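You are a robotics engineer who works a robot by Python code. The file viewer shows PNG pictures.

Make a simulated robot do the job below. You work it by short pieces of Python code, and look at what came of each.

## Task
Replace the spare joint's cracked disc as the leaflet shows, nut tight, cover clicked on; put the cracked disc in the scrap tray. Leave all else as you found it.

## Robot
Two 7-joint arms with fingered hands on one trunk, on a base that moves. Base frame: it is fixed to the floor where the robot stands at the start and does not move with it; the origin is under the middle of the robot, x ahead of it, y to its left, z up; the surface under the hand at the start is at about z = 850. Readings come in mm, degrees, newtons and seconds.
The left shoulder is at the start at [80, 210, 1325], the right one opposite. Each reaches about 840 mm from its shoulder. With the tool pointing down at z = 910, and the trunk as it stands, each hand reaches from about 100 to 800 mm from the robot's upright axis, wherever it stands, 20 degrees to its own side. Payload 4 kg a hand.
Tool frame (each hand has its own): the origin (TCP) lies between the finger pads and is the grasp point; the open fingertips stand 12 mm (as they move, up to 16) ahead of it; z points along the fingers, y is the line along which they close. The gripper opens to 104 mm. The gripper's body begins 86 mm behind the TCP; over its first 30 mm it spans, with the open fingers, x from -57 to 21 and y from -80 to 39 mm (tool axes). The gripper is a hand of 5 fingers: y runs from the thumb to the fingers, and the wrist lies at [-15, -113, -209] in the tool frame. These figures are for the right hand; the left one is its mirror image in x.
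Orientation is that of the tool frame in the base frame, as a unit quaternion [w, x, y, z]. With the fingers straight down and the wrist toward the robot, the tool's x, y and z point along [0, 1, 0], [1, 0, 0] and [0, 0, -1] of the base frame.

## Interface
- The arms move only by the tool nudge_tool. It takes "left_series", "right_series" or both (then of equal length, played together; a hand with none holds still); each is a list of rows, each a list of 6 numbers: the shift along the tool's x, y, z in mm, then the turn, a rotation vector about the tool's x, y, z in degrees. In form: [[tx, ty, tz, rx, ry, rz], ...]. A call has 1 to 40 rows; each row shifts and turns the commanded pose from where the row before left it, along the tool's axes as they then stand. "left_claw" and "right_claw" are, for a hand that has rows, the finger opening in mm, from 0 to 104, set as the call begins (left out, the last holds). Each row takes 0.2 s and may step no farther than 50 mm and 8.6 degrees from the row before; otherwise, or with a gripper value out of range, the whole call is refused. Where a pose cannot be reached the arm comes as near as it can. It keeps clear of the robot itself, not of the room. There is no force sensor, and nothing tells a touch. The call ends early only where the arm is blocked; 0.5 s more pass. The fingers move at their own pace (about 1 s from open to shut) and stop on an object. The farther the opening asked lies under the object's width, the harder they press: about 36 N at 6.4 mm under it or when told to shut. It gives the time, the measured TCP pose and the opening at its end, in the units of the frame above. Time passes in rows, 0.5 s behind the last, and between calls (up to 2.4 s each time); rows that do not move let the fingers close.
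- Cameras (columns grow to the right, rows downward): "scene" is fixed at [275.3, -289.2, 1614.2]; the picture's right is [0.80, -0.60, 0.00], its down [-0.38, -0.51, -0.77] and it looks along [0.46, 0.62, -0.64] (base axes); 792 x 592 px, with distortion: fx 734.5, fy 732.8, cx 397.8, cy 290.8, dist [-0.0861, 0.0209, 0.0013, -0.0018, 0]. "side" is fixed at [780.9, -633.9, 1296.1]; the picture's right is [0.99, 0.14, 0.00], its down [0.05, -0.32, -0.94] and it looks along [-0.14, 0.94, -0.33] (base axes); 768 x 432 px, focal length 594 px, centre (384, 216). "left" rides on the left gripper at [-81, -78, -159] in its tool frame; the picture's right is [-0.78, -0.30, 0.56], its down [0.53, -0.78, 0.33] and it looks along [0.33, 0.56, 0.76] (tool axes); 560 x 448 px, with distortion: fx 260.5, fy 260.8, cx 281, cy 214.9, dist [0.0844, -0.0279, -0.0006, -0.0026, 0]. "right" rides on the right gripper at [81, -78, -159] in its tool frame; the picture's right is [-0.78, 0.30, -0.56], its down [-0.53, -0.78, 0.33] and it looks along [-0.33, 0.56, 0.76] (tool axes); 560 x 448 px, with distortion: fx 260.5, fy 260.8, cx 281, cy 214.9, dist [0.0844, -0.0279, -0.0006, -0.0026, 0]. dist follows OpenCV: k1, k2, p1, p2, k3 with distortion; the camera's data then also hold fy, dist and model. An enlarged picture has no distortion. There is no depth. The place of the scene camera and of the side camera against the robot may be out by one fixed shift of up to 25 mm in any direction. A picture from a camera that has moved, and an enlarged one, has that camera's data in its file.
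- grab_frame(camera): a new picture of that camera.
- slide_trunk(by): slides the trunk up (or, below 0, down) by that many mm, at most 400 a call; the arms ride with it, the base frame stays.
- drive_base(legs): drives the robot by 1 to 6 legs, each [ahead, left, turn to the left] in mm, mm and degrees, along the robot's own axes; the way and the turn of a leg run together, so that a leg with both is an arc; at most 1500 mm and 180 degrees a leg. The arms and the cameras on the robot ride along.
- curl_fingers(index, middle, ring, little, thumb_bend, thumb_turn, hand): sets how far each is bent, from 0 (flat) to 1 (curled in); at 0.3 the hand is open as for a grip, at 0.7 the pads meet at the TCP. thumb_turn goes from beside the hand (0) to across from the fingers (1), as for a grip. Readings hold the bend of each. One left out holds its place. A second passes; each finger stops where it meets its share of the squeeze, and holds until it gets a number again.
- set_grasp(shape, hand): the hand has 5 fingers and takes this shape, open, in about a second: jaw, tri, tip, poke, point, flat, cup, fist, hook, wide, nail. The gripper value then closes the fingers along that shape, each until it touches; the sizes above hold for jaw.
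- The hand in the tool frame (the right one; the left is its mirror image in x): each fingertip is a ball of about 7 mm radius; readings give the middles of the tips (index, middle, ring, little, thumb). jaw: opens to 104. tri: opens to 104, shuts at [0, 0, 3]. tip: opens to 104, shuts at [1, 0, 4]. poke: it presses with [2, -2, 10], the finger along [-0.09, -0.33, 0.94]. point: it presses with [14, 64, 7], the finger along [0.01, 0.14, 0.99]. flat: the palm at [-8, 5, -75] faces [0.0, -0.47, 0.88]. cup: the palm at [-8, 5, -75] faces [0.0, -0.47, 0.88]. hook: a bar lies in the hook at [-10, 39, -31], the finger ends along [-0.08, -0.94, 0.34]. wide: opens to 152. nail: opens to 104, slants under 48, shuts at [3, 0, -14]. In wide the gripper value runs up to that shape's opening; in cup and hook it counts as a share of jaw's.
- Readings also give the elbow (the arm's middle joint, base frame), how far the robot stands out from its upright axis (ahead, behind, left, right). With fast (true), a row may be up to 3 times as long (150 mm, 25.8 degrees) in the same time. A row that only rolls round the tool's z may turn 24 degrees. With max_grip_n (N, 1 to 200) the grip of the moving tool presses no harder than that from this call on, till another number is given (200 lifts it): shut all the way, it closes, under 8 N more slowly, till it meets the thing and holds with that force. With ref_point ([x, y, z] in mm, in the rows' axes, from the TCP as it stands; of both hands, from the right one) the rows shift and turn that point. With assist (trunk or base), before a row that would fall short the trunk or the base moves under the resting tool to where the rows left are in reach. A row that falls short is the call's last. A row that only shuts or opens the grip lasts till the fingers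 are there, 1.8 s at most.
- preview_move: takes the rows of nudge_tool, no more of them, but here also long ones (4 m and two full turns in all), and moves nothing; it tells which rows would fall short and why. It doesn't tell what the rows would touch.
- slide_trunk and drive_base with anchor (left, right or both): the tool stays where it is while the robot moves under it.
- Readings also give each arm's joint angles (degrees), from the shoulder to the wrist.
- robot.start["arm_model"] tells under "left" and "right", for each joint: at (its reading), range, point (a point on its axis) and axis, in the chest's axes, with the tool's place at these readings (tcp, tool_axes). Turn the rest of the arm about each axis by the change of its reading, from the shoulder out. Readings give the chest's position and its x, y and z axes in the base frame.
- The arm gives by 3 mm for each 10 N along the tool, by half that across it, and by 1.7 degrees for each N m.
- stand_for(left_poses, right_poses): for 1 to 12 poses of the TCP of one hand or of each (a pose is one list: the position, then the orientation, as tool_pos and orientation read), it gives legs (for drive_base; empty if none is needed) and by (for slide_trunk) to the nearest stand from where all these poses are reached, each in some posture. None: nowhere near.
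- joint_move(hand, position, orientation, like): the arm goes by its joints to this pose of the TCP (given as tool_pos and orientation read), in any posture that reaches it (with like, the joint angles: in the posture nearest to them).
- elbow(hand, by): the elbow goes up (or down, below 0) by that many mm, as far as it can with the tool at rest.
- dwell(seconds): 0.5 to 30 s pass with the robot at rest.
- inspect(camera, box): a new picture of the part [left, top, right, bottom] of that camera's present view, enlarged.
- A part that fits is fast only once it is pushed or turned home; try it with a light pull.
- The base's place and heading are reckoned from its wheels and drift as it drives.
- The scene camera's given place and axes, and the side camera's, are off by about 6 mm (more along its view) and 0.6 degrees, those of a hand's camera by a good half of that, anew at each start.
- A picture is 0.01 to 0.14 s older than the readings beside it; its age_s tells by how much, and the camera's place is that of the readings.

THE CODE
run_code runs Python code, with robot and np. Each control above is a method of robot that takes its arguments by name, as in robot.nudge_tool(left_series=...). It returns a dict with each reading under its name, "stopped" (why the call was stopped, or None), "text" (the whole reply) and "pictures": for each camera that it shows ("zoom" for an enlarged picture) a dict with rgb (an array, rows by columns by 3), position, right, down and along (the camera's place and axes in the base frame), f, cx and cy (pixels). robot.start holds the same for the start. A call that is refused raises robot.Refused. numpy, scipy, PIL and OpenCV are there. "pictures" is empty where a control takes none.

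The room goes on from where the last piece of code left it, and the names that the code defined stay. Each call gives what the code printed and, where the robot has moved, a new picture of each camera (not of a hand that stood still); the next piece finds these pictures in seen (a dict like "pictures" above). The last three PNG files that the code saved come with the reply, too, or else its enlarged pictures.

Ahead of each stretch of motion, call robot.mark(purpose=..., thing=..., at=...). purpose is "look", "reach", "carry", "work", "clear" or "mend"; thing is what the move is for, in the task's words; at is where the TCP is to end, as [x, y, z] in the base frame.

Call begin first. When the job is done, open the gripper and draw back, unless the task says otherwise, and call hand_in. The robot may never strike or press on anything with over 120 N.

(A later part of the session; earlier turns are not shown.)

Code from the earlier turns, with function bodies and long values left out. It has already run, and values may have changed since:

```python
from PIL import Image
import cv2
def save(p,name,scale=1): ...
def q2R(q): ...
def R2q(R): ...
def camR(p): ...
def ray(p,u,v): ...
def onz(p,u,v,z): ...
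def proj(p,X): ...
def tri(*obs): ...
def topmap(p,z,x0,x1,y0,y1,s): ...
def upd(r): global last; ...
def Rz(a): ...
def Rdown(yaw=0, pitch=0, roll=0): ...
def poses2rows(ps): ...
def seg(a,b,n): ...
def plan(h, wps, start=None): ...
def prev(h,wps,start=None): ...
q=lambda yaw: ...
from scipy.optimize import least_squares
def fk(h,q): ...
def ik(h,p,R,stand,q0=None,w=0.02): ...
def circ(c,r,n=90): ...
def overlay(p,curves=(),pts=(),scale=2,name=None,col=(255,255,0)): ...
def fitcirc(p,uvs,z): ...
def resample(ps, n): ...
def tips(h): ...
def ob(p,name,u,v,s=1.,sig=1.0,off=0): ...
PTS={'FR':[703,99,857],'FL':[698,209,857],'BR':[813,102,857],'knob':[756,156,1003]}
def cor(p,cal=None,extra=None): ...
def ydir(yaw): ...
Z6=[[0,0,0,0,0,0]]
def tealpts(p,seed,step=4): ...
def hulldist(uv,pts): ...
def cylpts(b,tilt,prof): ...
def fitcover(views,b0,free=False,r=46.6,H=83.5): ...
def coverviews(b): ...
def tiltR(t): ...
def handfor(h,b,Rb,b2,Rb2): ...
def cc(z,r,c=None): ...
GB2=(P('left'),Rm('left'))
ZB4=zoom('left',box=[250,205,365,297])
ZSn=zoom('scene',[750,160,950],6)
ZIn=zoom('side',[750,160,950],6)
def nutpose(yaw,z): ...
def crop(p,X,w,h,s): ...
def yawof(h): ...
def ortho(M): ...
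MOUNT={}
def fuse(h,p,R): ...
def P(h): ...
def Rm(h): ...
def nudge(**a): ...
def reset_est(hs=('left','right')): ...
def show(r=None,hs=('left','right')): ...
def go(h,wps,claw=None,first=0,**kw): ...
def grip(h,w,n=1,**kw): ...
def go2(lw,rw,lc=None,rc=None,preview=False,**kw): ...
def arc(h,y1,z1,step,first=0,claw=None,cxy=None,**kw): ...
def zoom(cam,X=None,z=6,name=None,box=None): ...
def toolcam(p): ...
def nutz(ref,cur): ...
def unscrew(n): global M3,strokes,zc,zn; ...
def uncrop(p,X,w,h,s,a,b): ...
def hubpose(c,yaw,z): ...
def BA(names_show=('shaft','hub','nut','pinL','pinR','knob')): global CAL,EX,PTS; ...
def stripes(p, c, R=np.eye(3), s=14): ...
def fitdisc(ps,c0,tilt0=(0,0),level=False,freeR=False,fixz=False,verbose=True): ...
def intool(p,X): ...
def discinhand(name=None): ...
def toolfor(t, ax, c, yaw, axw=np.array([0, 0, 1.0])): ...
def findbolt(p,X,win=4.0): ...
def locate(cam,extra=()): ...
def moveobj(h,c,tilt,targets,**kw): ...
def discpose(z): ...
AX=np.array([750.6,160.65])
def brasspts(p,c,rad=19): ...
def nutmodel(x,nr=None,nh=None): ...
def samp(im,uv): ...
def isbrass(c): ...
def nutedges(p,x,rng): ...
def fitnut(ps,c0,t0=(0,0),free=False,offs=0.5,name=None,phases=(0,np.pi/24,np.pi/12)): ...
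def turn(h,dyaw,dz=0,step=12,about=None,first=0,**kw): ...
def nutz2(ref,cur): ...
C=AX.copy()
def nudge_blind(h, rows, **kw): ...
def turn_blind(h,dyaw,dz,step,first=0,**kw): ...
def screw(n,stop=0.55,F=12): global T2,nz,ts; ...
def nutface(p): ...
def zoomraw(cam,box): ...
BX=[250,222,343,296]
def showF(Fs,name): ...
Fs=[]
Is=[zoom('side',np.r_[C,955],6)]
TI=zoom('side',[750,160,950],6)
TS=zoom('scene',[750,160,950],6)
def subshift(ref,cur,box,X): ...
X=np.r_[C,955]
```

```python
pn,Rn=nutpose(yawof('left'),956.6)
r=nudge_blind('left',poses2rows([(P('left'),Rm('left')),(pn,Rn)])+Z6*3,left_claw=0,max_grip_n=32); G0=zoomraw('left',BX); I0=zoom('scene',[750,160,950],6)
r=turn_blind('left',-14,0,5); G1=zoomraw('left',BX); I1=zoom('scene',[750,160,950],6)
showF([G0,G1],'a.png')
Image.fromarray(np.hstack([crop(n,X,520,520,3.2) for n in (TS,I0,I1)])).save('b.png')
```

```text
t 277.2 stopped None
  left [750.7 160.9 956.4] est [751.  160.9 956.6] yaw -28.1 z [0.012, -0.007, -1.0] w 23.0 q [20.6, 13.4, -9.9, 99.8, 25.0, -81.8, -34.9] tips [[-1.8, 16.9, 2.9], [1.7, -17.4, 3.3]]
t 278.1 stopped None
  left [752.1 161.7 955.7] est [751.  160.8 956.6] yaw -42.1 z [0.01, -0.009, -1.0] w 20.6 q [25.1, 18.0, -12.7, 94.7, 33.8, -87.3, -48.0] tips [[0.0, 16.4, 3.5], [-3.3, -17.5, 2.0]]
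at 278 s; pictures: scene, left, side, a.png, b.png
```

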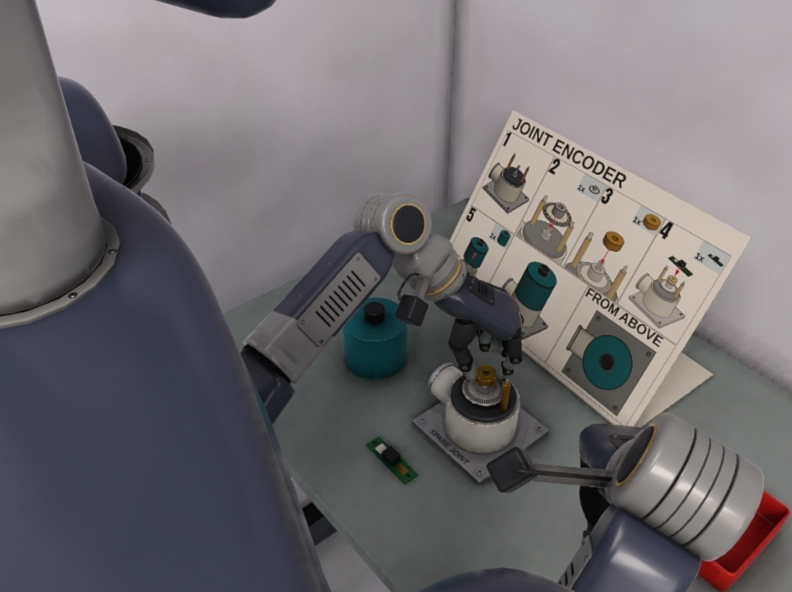

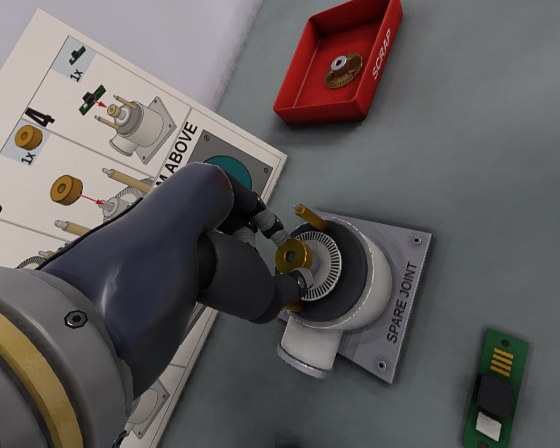

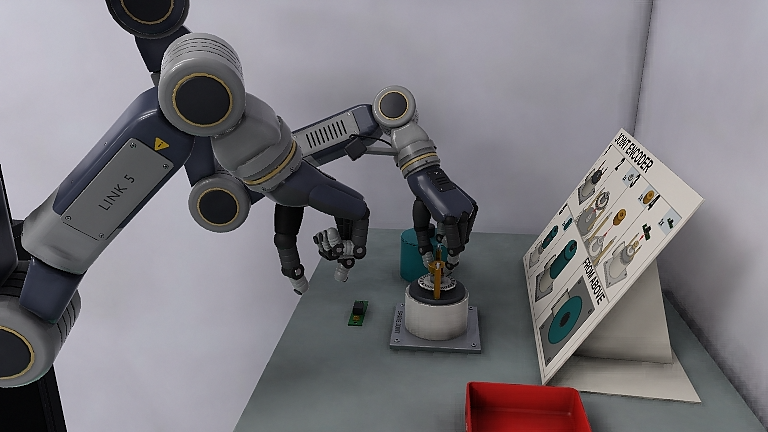

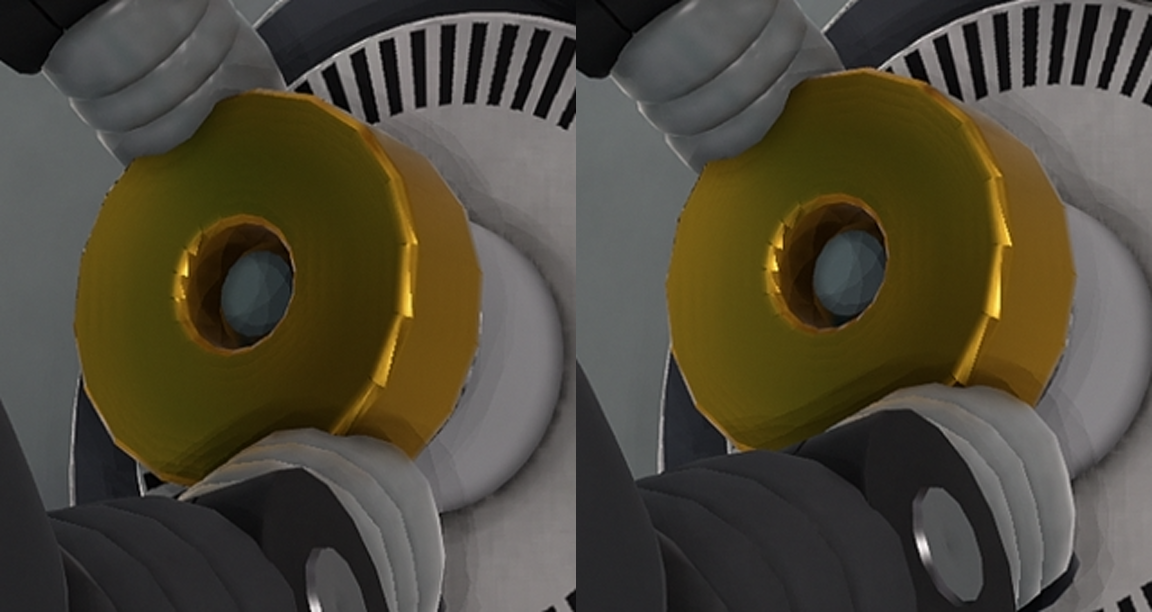

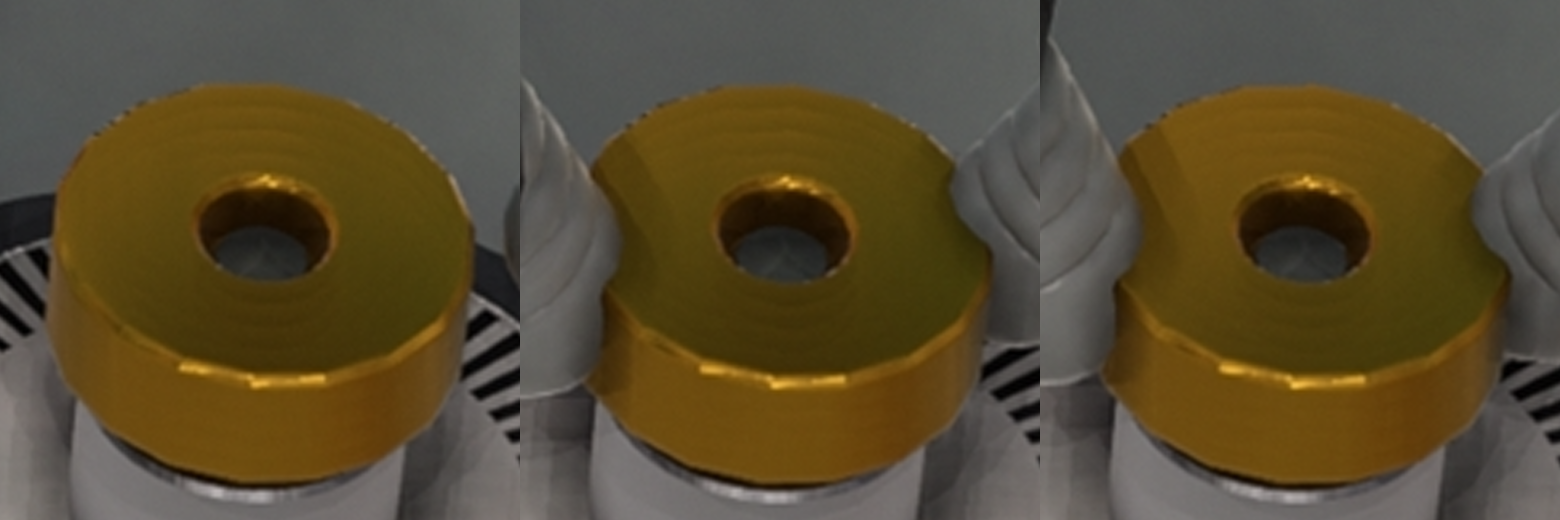

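```python
robot.mark(purpose='clear',thing='nut',at=np.r_[AX,1000].tolist())
r=grip('left',36)
p0=P('left'); pb=np.array([625.4,191.2,863.9]); Rb_=GB2[1]
W=[(p0+[0,0,20],None,8),(p0+[-2,0,46],Rdown(-36),14),([690,175,1003],Rdown(-20),24),(pb+[10,-3,85],Rdown(-4),28),(pb+[0,0,40],Rb_,24),(pb+[0,0,18],Rb_,12)]
r=prev('left',W)
if 'every row is in reach' in r['text']:
    robot.mark(purpose='reach',thing='sensor board',at=pb.tolist())
    r=go('left',W,claw=30)
    ZB5=zoom('left',box=[250,205,385,313]); save(ZB5,'a.png',2)
    save(ZB4,'b.png',2)
```

```text
t 279.6 stopped None
  left [751.6 160.4 956.7] est [751.3 160.6 956.7] yaw -42.0 z [0.011, -0.011, -1.0] w 38.2 q [25.1, 18.0, -12.7, 94.6, 33.8, -87.4, -48.0] tips [[-0.4, 25.1, 4.3], [-0.5, -25.8, 2.9]]
15 every row is in reach
left fingertips at the last pose, as now bent (base frame): [[651.0, 193.0, 878.0], [621.0, 200.0, 930.0], [617.0, 216.0, 938.0], [616.0, 227.0, 946.0], [600.0, 191.0, 879.0]]
t 283.0 stopped None
  left [624.3 190.4 881.1] est [624.6 190.6 881.3] yaw 1.9 z [0.006, 0.008, -1.0] w 27.0 q [26.3, -21.6, -9.4, 114.8, 7.4, -57.6, -18.8] tips [[-0.5, 22.5, 2.9], [0.0, -23.1, 3.6]]
at 283 s; pictures: scene, left, side, a.png, b.png
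```

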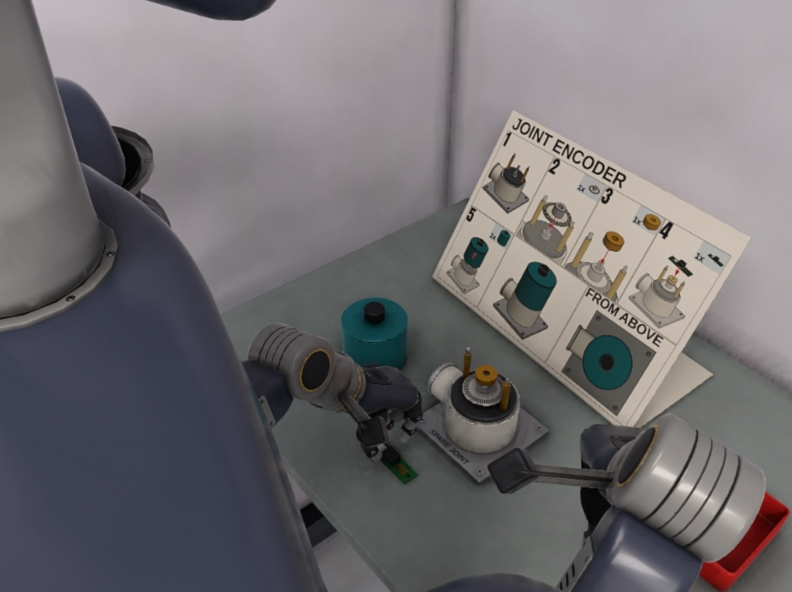

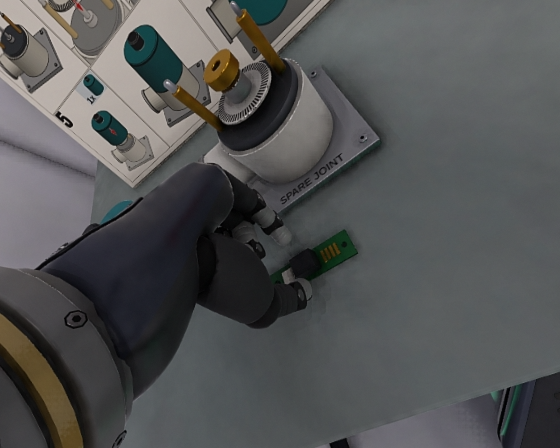

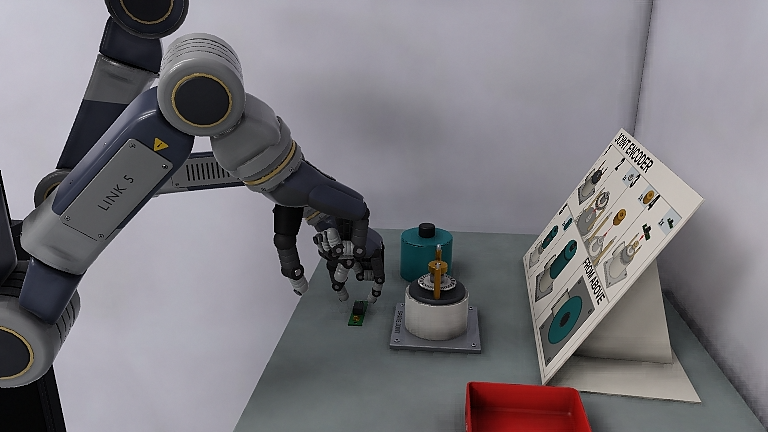

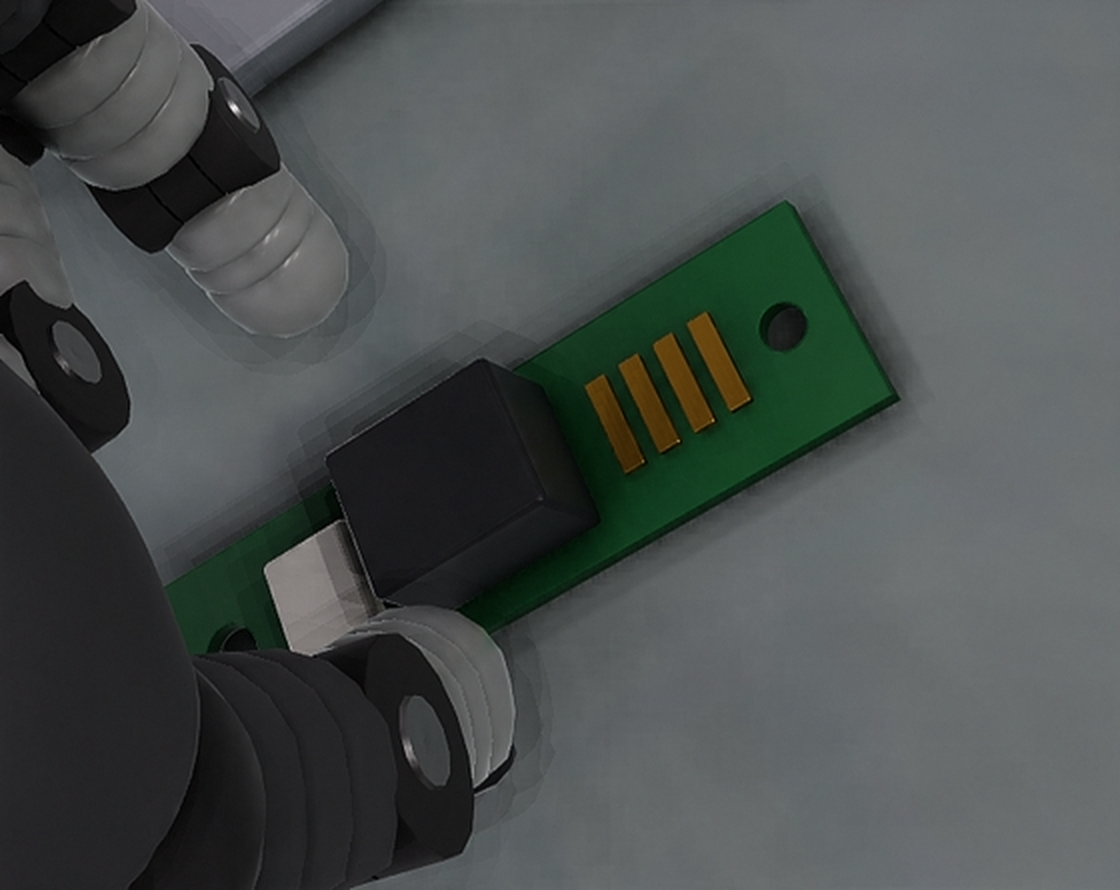

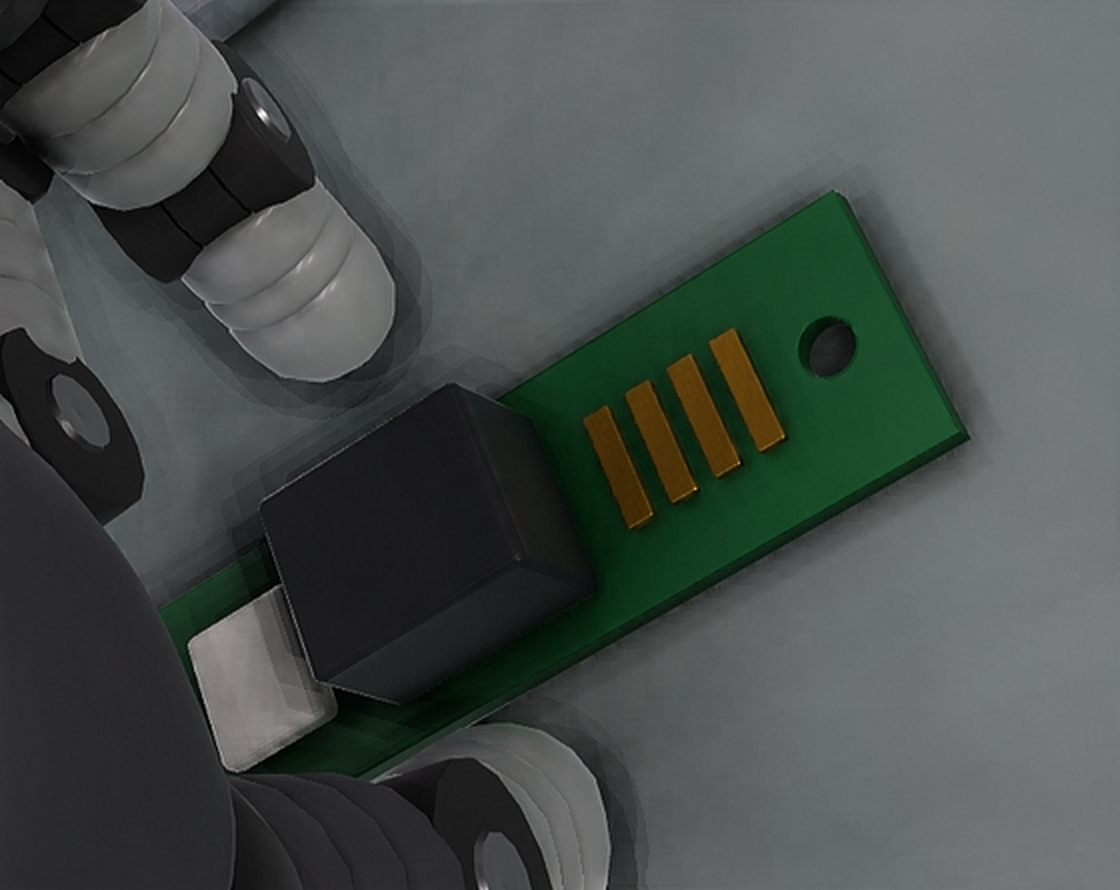

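```python
BM={'BR':[11,-40,0],'FR':[-11,-40,0],'BL':[11,40,0],'FL':[-11,40,0],'hR':[0,-34,0],'hL':[0,34,0],'kBR':[7.75,-9.75,12.5],'kBL':[7.75,9.75,12.5],'kFL':[-7.75,9.75,12.5],'kFR':[-7.75,-9.75,12.5]}
def bR(x): return tiltR(x[3:5])@Rz(x[5])
def fitboard(obs,c0,level=False,fixz=False):
    def f(x):
        res=[]
        for p,d,s in obs:
            X=x[:3]+np.array([BM[k] for k in d],float)@bR(x).T
            res.append(((np.atleast_2d(proj(p,X))-((np.array(list(d.values()))+.5)/s-.5))*((x[:3]-p['position'])@p['along'])/p['f']).ravel())
        return np.concatenate(res+[x[3:5]*(10 if level else 0.01),[(x[2]-c0[2])*(10 if fixz else 0)]])
    s=least_squares(f,np.r_[c0,0,0,2.4]); print('board',np.round(s.x[:3],2).tolist(),'tilt',np.round(s.x[3:5],2).tolist(),'yaw %.2f'%s.x[5],'rms %.3f'%np.sqrt((s.fun**2).mean())); return s.x
d4=dict(BR=(833,190),FR=(963,432),hR=(828,346),kBR=(451,383),kBL=(261,506),kFL=(317,681),kFR=(518,559))
d5=dict(BR=(785,201),FR=(894,394),hR=(783,326),kBR=(483,358),kBL=(328,455),kFL=(376,598),kFR=(540,499))
def remount(p):
    q=dict(p); mp,mC=MOUNT[p['cam']]; q['position']=p['tp']+p['tR']@mp; q['right'],q['down'],q['along']=(p['tR']@mC).T; return q
x4=fitboard([(cor(remount(ZB4)),d4,2)],[625,191,852],level=True); x5=fitboard([(cor(ZB5),d5,2)],[625,191,852],level=True)
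t4=intool(ZB4,x4[:3]); print(t4,intool(ZB5,x5[:3]), x4[5]-np.degrees(np.arctan2(ZB4['tR'][1,1],ZB4['tR'][0,1])), x5[5]-yawof('left'))
```

```text
board [624.5, 191.21, 851.66] tilt [-0.0, 0.0] yaw 2.47 rms 0.141
board [624.77, 190.56, 851.96] tilt [-0.0, 0.0] yaw 2.45 rms 0.144
[ 0.1 -0.9 11.9] [-0.7  0.2 29.5] 0.20656449051290648 0.6176227244608956
at 283 s; pictures: none, as the robot has not moved
```

```python
Rg=Rdown(2.45,-0.3); pg=x5[:3]-Rg@np.array([0.1,-0.6,12.0]); print(pg)
r=go('left',[(pg+[0,0,5],Rg,7),(pg,Rg,3)])
r=grip('left',0,1,max_grip_n=14)
robot.mark(purpose='carry',thing='sensor board',at=np.r_[AX,992].tolist())
r=go('left',[(P('left')+[0,0,6],None,3),(P('left')+[0,0,22],None,8)])
ZB6=zoom('left',box=[250,205,365,297]); save(ZB6,'a.png',2)
```

```text
[625.3 190.5 864. ]
t 284.1 stopped None
  left [625.5 190.3 865. ] est [625.4 190.4 864.5] yaw 2.6 z [0.007, 0.0, -1.0] w 27.0 q [26.4, -21.9, -9.5, 111.7, 7.4, -53.9, -18.2] tips [[-0.5, 22.5, 2.9], [0.0, -23.1, 3.6]]
t 285.6 stopped None
  left [625.  190.3 864.5] est [625.3 190.4 864.5] yaw 2.7 z [0.007, 0.0, -1.0] w 8.4 q [26.4, -22.0, -9.4, 111.7, 7.4, -53.7, -18.3] tips [[-0.4, 9.0, 3.8], [-0.1, -14.9, 2.1]]
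t 286.9 stopped None
  left [626.2 190.7 886.3] est [625.7 190.5 886.4] yaw 2.8 z [0.008, 0.0, -1.0] w 8.1 q [26.3, -21.5, -9.7, 115.6, 6.8, -58.1, -17.1] tips [[-0.4, 9.0, 3.8], [-0.1, -14.9, 2.1]]
at 287 s; pictures: scene, left, side, a.png
```

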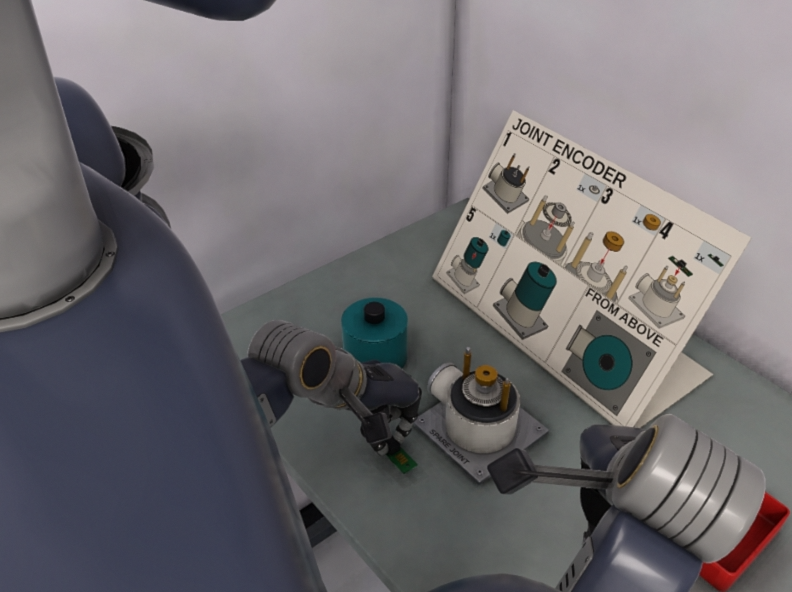

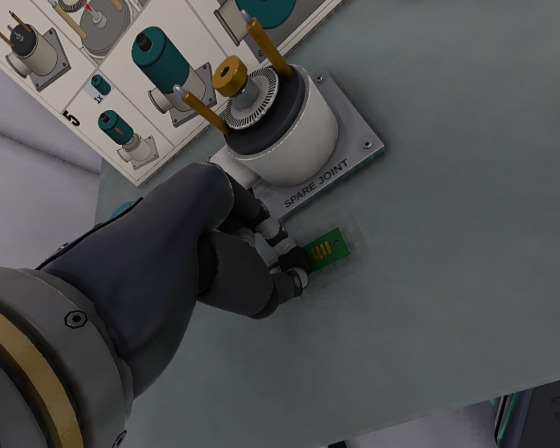

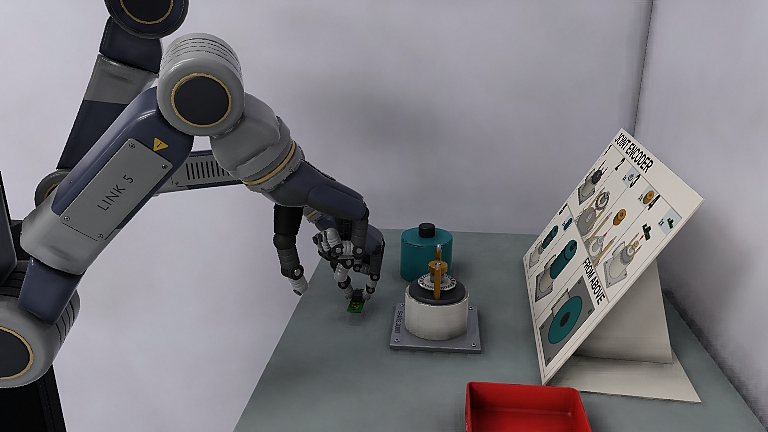

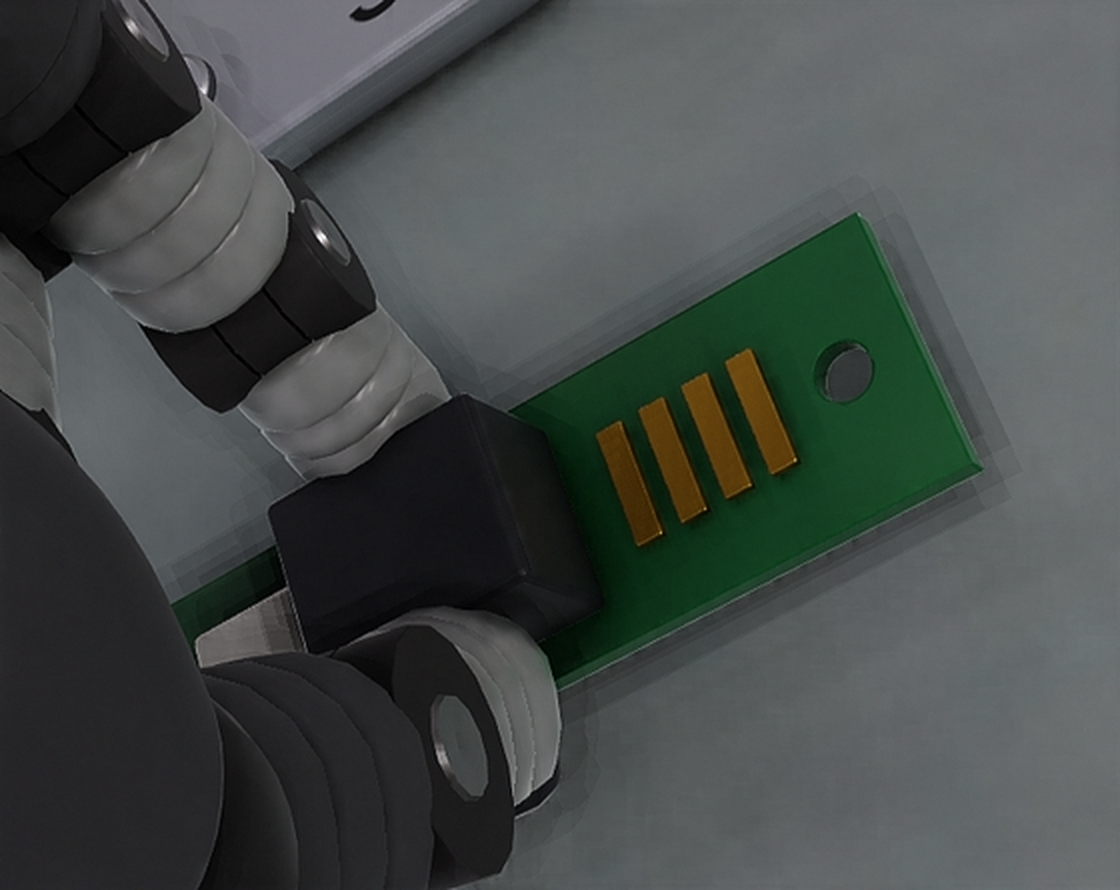

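```python
d6=dict(BR=(857,213),FR=(977,463),hR=(844,371),kBR=(463,394),kBL=(269,508),kFR=(523,573))
x6=fitboard([(cor(ZB6),d6,2)],P('left')-[0,0,12])
x4f=fitboard([(cor(remount(ZB4)),d4,2)],[625,191,852])
PM=(PTS['pinL']+PTS['pinR'])/2; dpin=PTS['pinL']-PTS['pinR']; BY=np.degrees(np.arctan2(-dpin[0],dpin[1])); print(PM,BY)
tl_=x6[3:5]-x4f[3:5]
ph,Rh=handfor('left',x6[:3],tiltR(tl_)@Rz(x6[5]),[PM[0],PM[1],982],Rz(BY)); print(ph)
W=[(P('left')+[8,-3,70],None,25),([685,175,1008],Rh,25),(ph+[-10,2,16],Rh,22),(ph,Rh,7)]
r=prev('left',W)
```

```text
board [623.16, 189.79, 874.89] tilt [-1.28, 2.35] yaw 0.80 rms 0.108
board [624.21, 190.95, 851.72] tilt [-1.22, 1.14] yaw 2.35 rms 0.112
[750.7 160.7 974.7] 2.326741169855393
[753.  161.5 993.3]
12 every row is in reach
left fingertips at the last pose, as now bent (base frame): [[764.0, 163.0, 990.0], [749.0, 172.0, 1052.0], [746.0, 187.0, 1060.0], [744.0, 199.0, 1064.0], [739.0, 162.0, 990.0]]
at 287 s; pictures: scene, side
```

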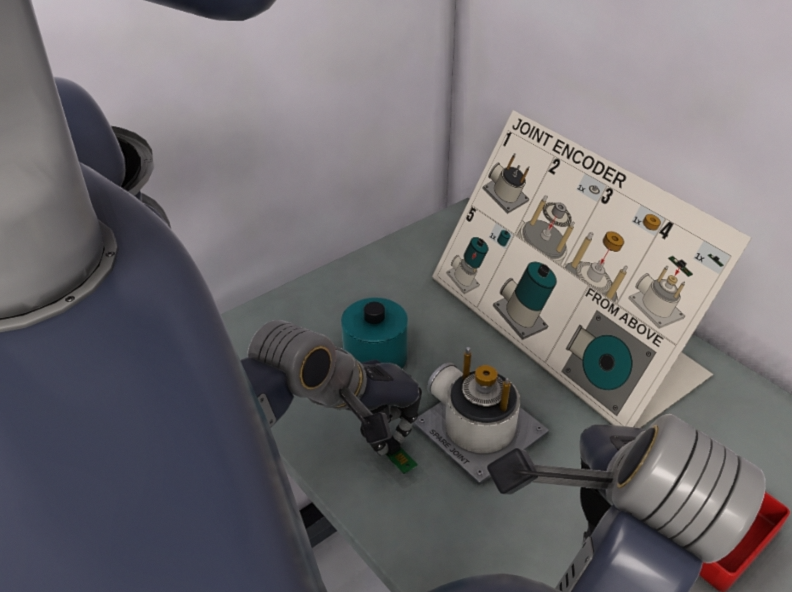

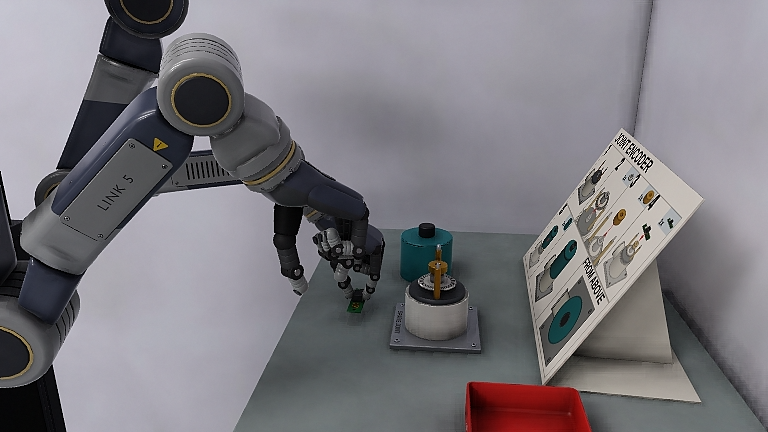

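```python
r=go('left',W)
def boardviews(z):
    X=np.r_[PM[:2],z]
    V=dict(left=zoom('left',box=[250,205,365,297]),scene=zoom('scene',X,6),side=zoom('side',X,6),right=zoom('right',X,5))
    E=dict(left=locate('left'),right=locate('right'),scene=None,side=None)
    return {k:cor(V[k],extra=E[k]) for k in V}
BV=boardviews(980)
def wire(x):
    R=bR(x); g=lambda ks:x[:3]+np.array([BM[k] for k in ks],float)@R.T
    return [g(['BR','FR','FL','BL','BR']),g(['kBR','kFR','kFL','kBL','kBR']),x[:3]+circ([0,-34,0],2.5)@R.T,x[:3]+circ([0,34,0],3.5)@R.T]
save(BV['left'],'a.png',2); save(BV['scene'],'b.png',1.6)
Image.fromarray(np.vstack([cv2.resize(BV['side']['rgb'][:,200:570],None,fx=3,fy=3,interpolation=cv2.INTER_CUBIC)[250:1050,:1110],cv2.resize(BV['right']['rgb'],None,fx=2,fy=2,interpolation=cv2.INTER_CUBIC)[:,:1110]])).save('c.png')
```

```text
t 289.7 stopped None
  left [754.3 162.5 994.2] est [753.9 162.2 993.9] yaw 4.2 z [0.028, 0.001, -1.0] w 8.0 q [18.2, 12.9, -19.1, 109.2, 0.4, -82.8, 6.3] tips [[-0.4, 9.0, 3.8], [-0.1, -14.9, 2.1]]
left tied by ['FL', 'FR', 'BR'] [-0.06, 0.29, 0.57, 0.06, -0.02, -0.1] res [-0.01, 0.02, -0.08, 0.08, 0.06, -0.1]
right tied by ['FL', 'FR', 'BR'] [-0.57, -0.52, 0.65, -0.0, -0.08, 0.02] res [-0.03, -0.04, -0.14, 0.1, 0.17, -0.04]
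at 290 s; pictures: scene, left, side, a.png, b.png, c.png
```

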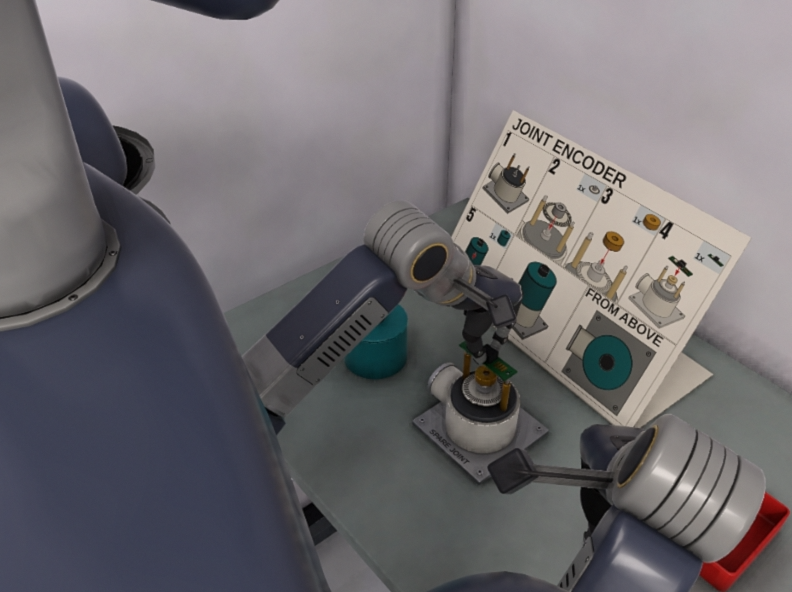

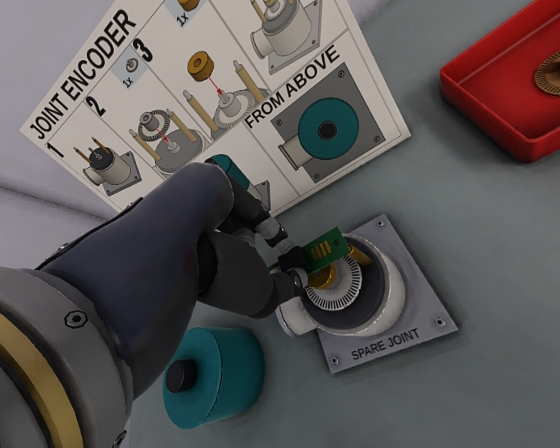

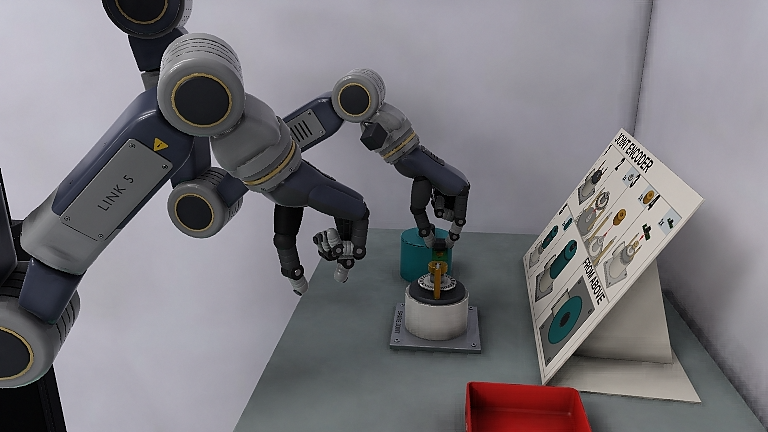

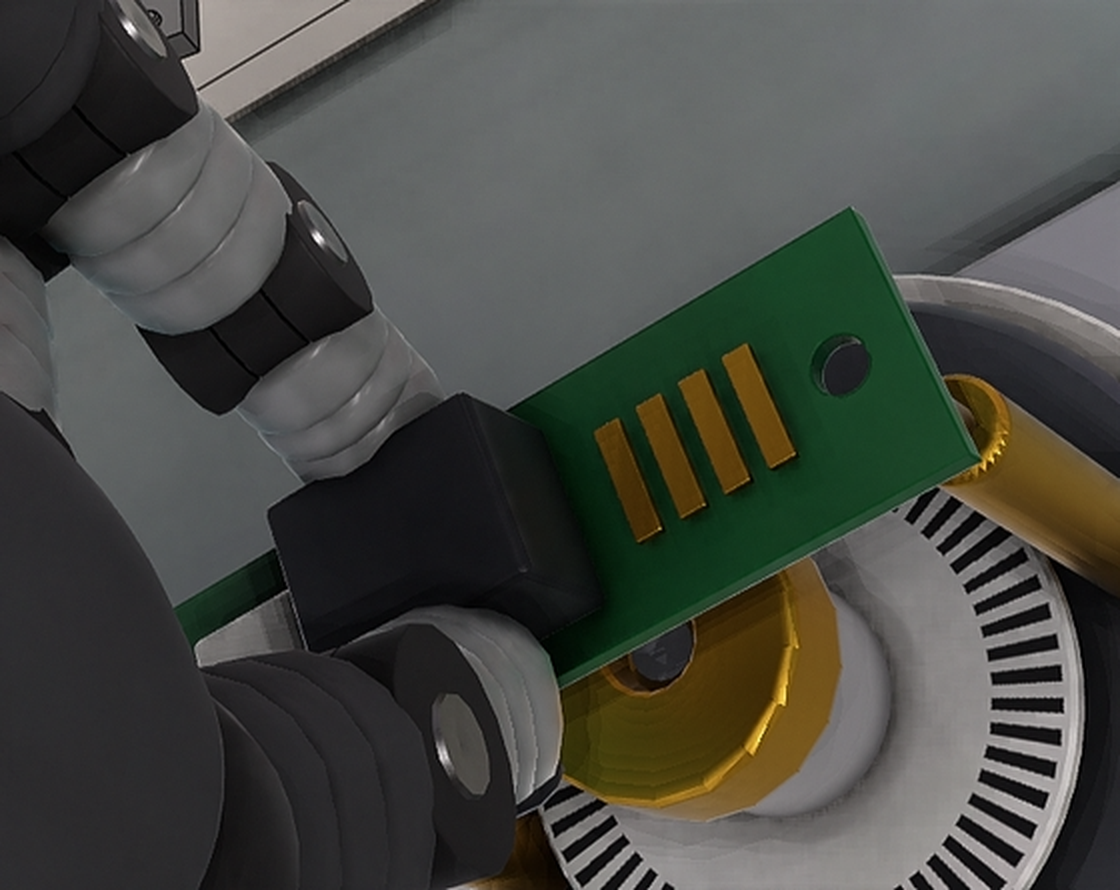

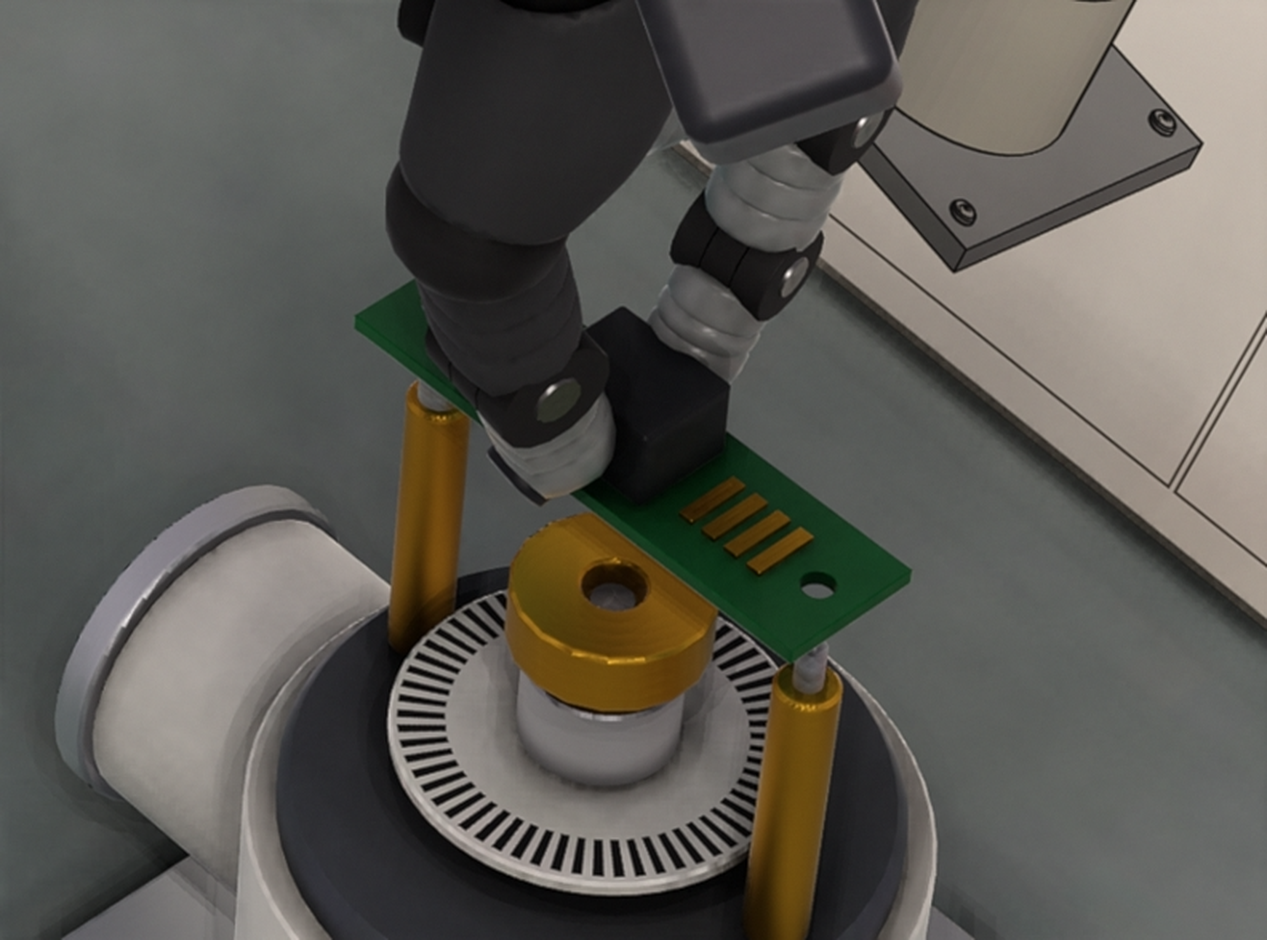

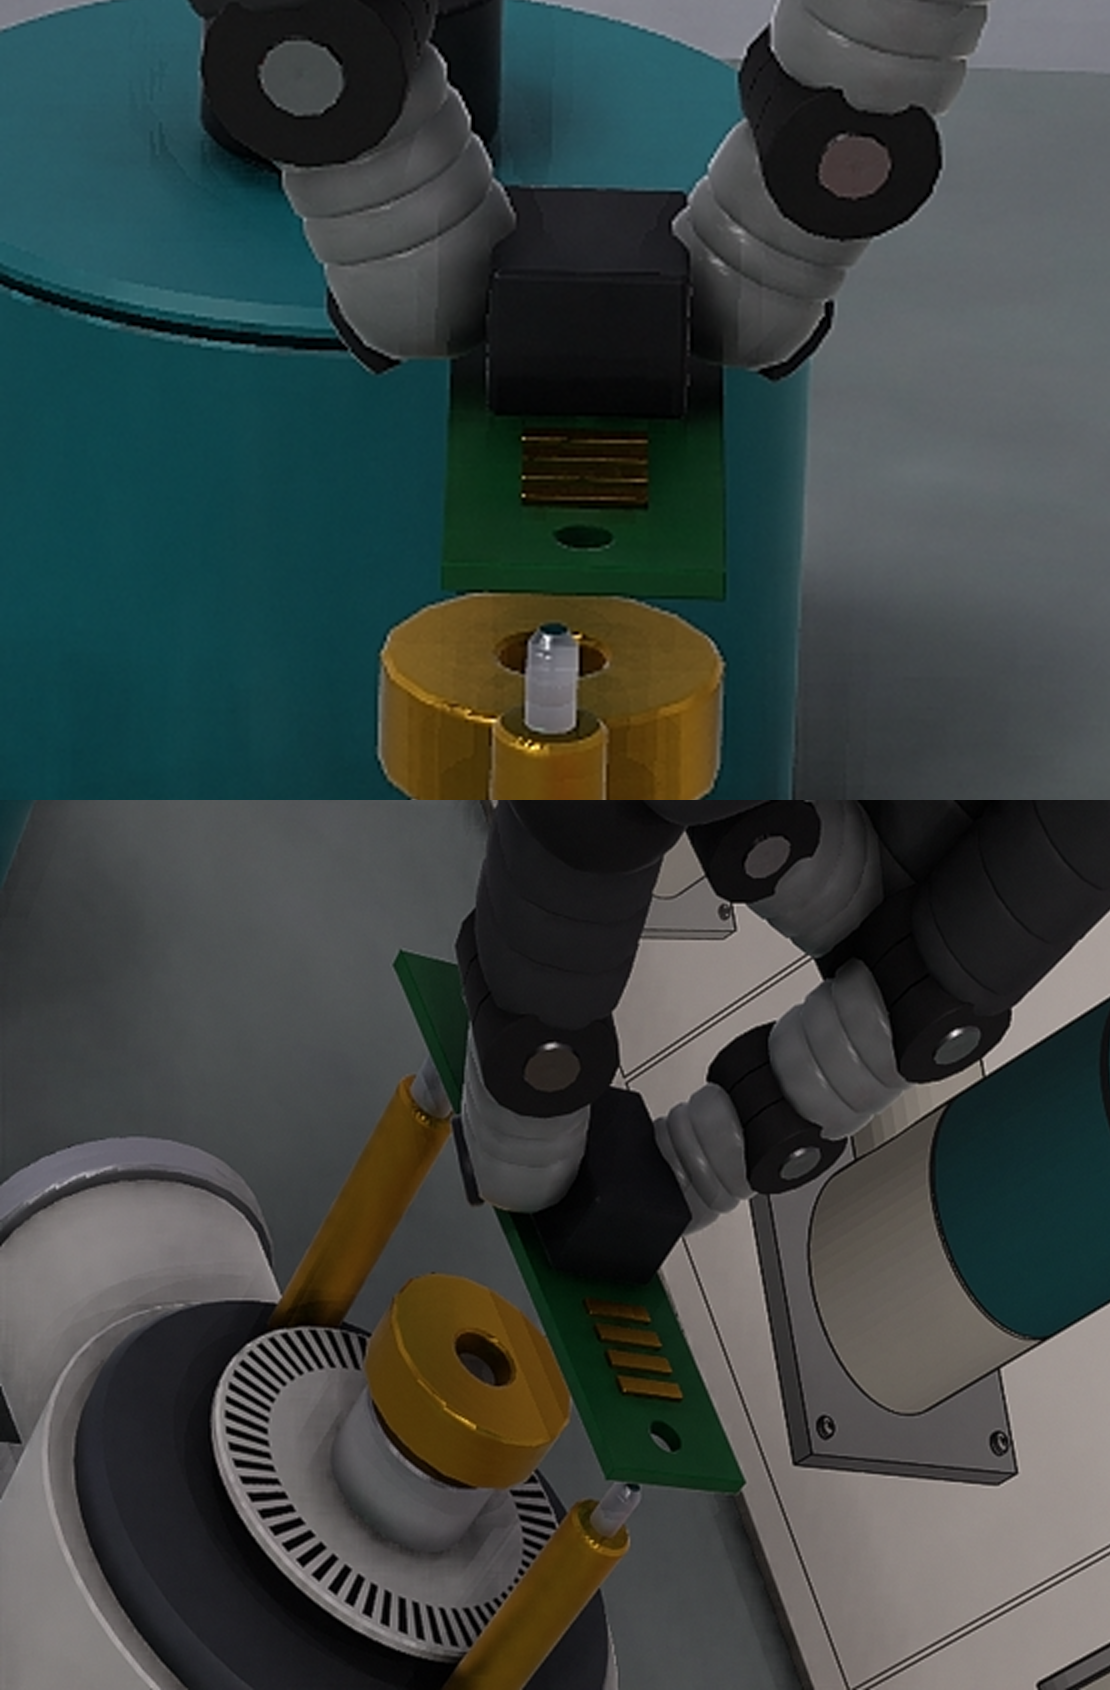

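```python
print(BM)
print(P('left'),yawof('left'))
print(PM,BY)
```

```text
{'BR': [11, -40, 0], 'FR': [-11, -40, 0], 'BL': [11, 40, 0], 'FL': [-11, 40, 0], 'hR': [0, -34, 0], 'hL': [0, 34, 0], 'kBR': [7.75, -9.75, 12.5], 'kBL': [7.75, 9.75, 12.5], 'kFL': [-7.75, 9.75, 12.5], 'kFR': [-7.75, -9.75, 12.5]}
[754.2 162.8 993.4] 4.144165222480137
[750.7 160.7 974.7] 2.326741169855393
at 290 s; pictures: none, as the robot has not moved
```

```python
sd=lambda a,b:(200+(a+.5)/3-.5,(b+250+.5)/3-.5)
L={'BR':(851,208),'FR':(972,456),'hR':(841,366),'kBR':(463,393),'kBL':(268,508),'kFR':(524,570)}
S={'FL':(355,317),'FR':(790,652),'BR':(910,570),'hR':(818,585),'kBL':(623,307),'kBR':(729,384),'kFR':(646,437)}
D={k:sd(*v) for k,v in {'FR':(442,563),'BR':(725,569),'hR':(583,536),'kFR':(494,272),'kBR':(688,277)}.items()}
Rr={k:(a,b-800) for k,(a,b) in {'FL':(401,950),'FR':(614,1466),'BR':(744,1481),'hR':(665,1436),'kFR':(596,1201),'kBR':(690,1217)}.items()}
obs=[(BV['left'],L,2),(BV['scene'],S,1.6),(BV['side'],D,1),(BV['right'],Rr,2)]
xb=fitboard(obs,[752,161,982])
for i in range(4):
    fitboard(obs[:i]+obs[i+1:],[752,161,982])
print(tri([(BV['side'],sd(553,628)),(BV['right'],((629+.5)/2-.5,(689+.5)/2-.5))]) if False else '')
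pins=[circ([749.3,194.65,974.7],3),circ([752.1,126.8,974.7],2)]
ims=[overlay(BV[k],wire(xb)+pins,scale=s) for k,s in (('left',1.5),('scene',1.2),('side',1.3),('right',1.5))]
print([i.shape for i in ims])
Hh=max(i.shape[0] for i in ims);Ww=max(i.shape[1] for i in ims)
o=np.zeros((2*Hh,2*Ww,3),np.uint8)
for n,i in enumerate(ims): o[(n//2)*Hh:(n//2)*Hh+i.shape[0],(n%2)*Ww:(n%2)*Ww+i.shape[1]]=i
Image.fromarray(o).save('a.png')
```

```text
board [752.84, 162.83, 981.71] tilt [-0.51, -0.36] yaw 2.49 rms 0.179
board [752.76, 162.78, 981.74] tilt [-0.46, -0.49] yaw 2.44 rms 0.167
board [752.94, 162.79, 981.8] tilt [-0.46, -0.65] yaw 2.40 rms 0.156
board [753.03, 163.05, 981.4] tilt [-0.42, -0.08] yaw 2.59 rms 0.176
board [752.78, 162.85, 981.68] tilt [-0.61, -0.23] yaw 2.55 rms 0.168

[(668, 840, 3), (706, 950, 3), (562, 998, 3), (668, 840, 3)]
at 290 s; pictures: a.png
```

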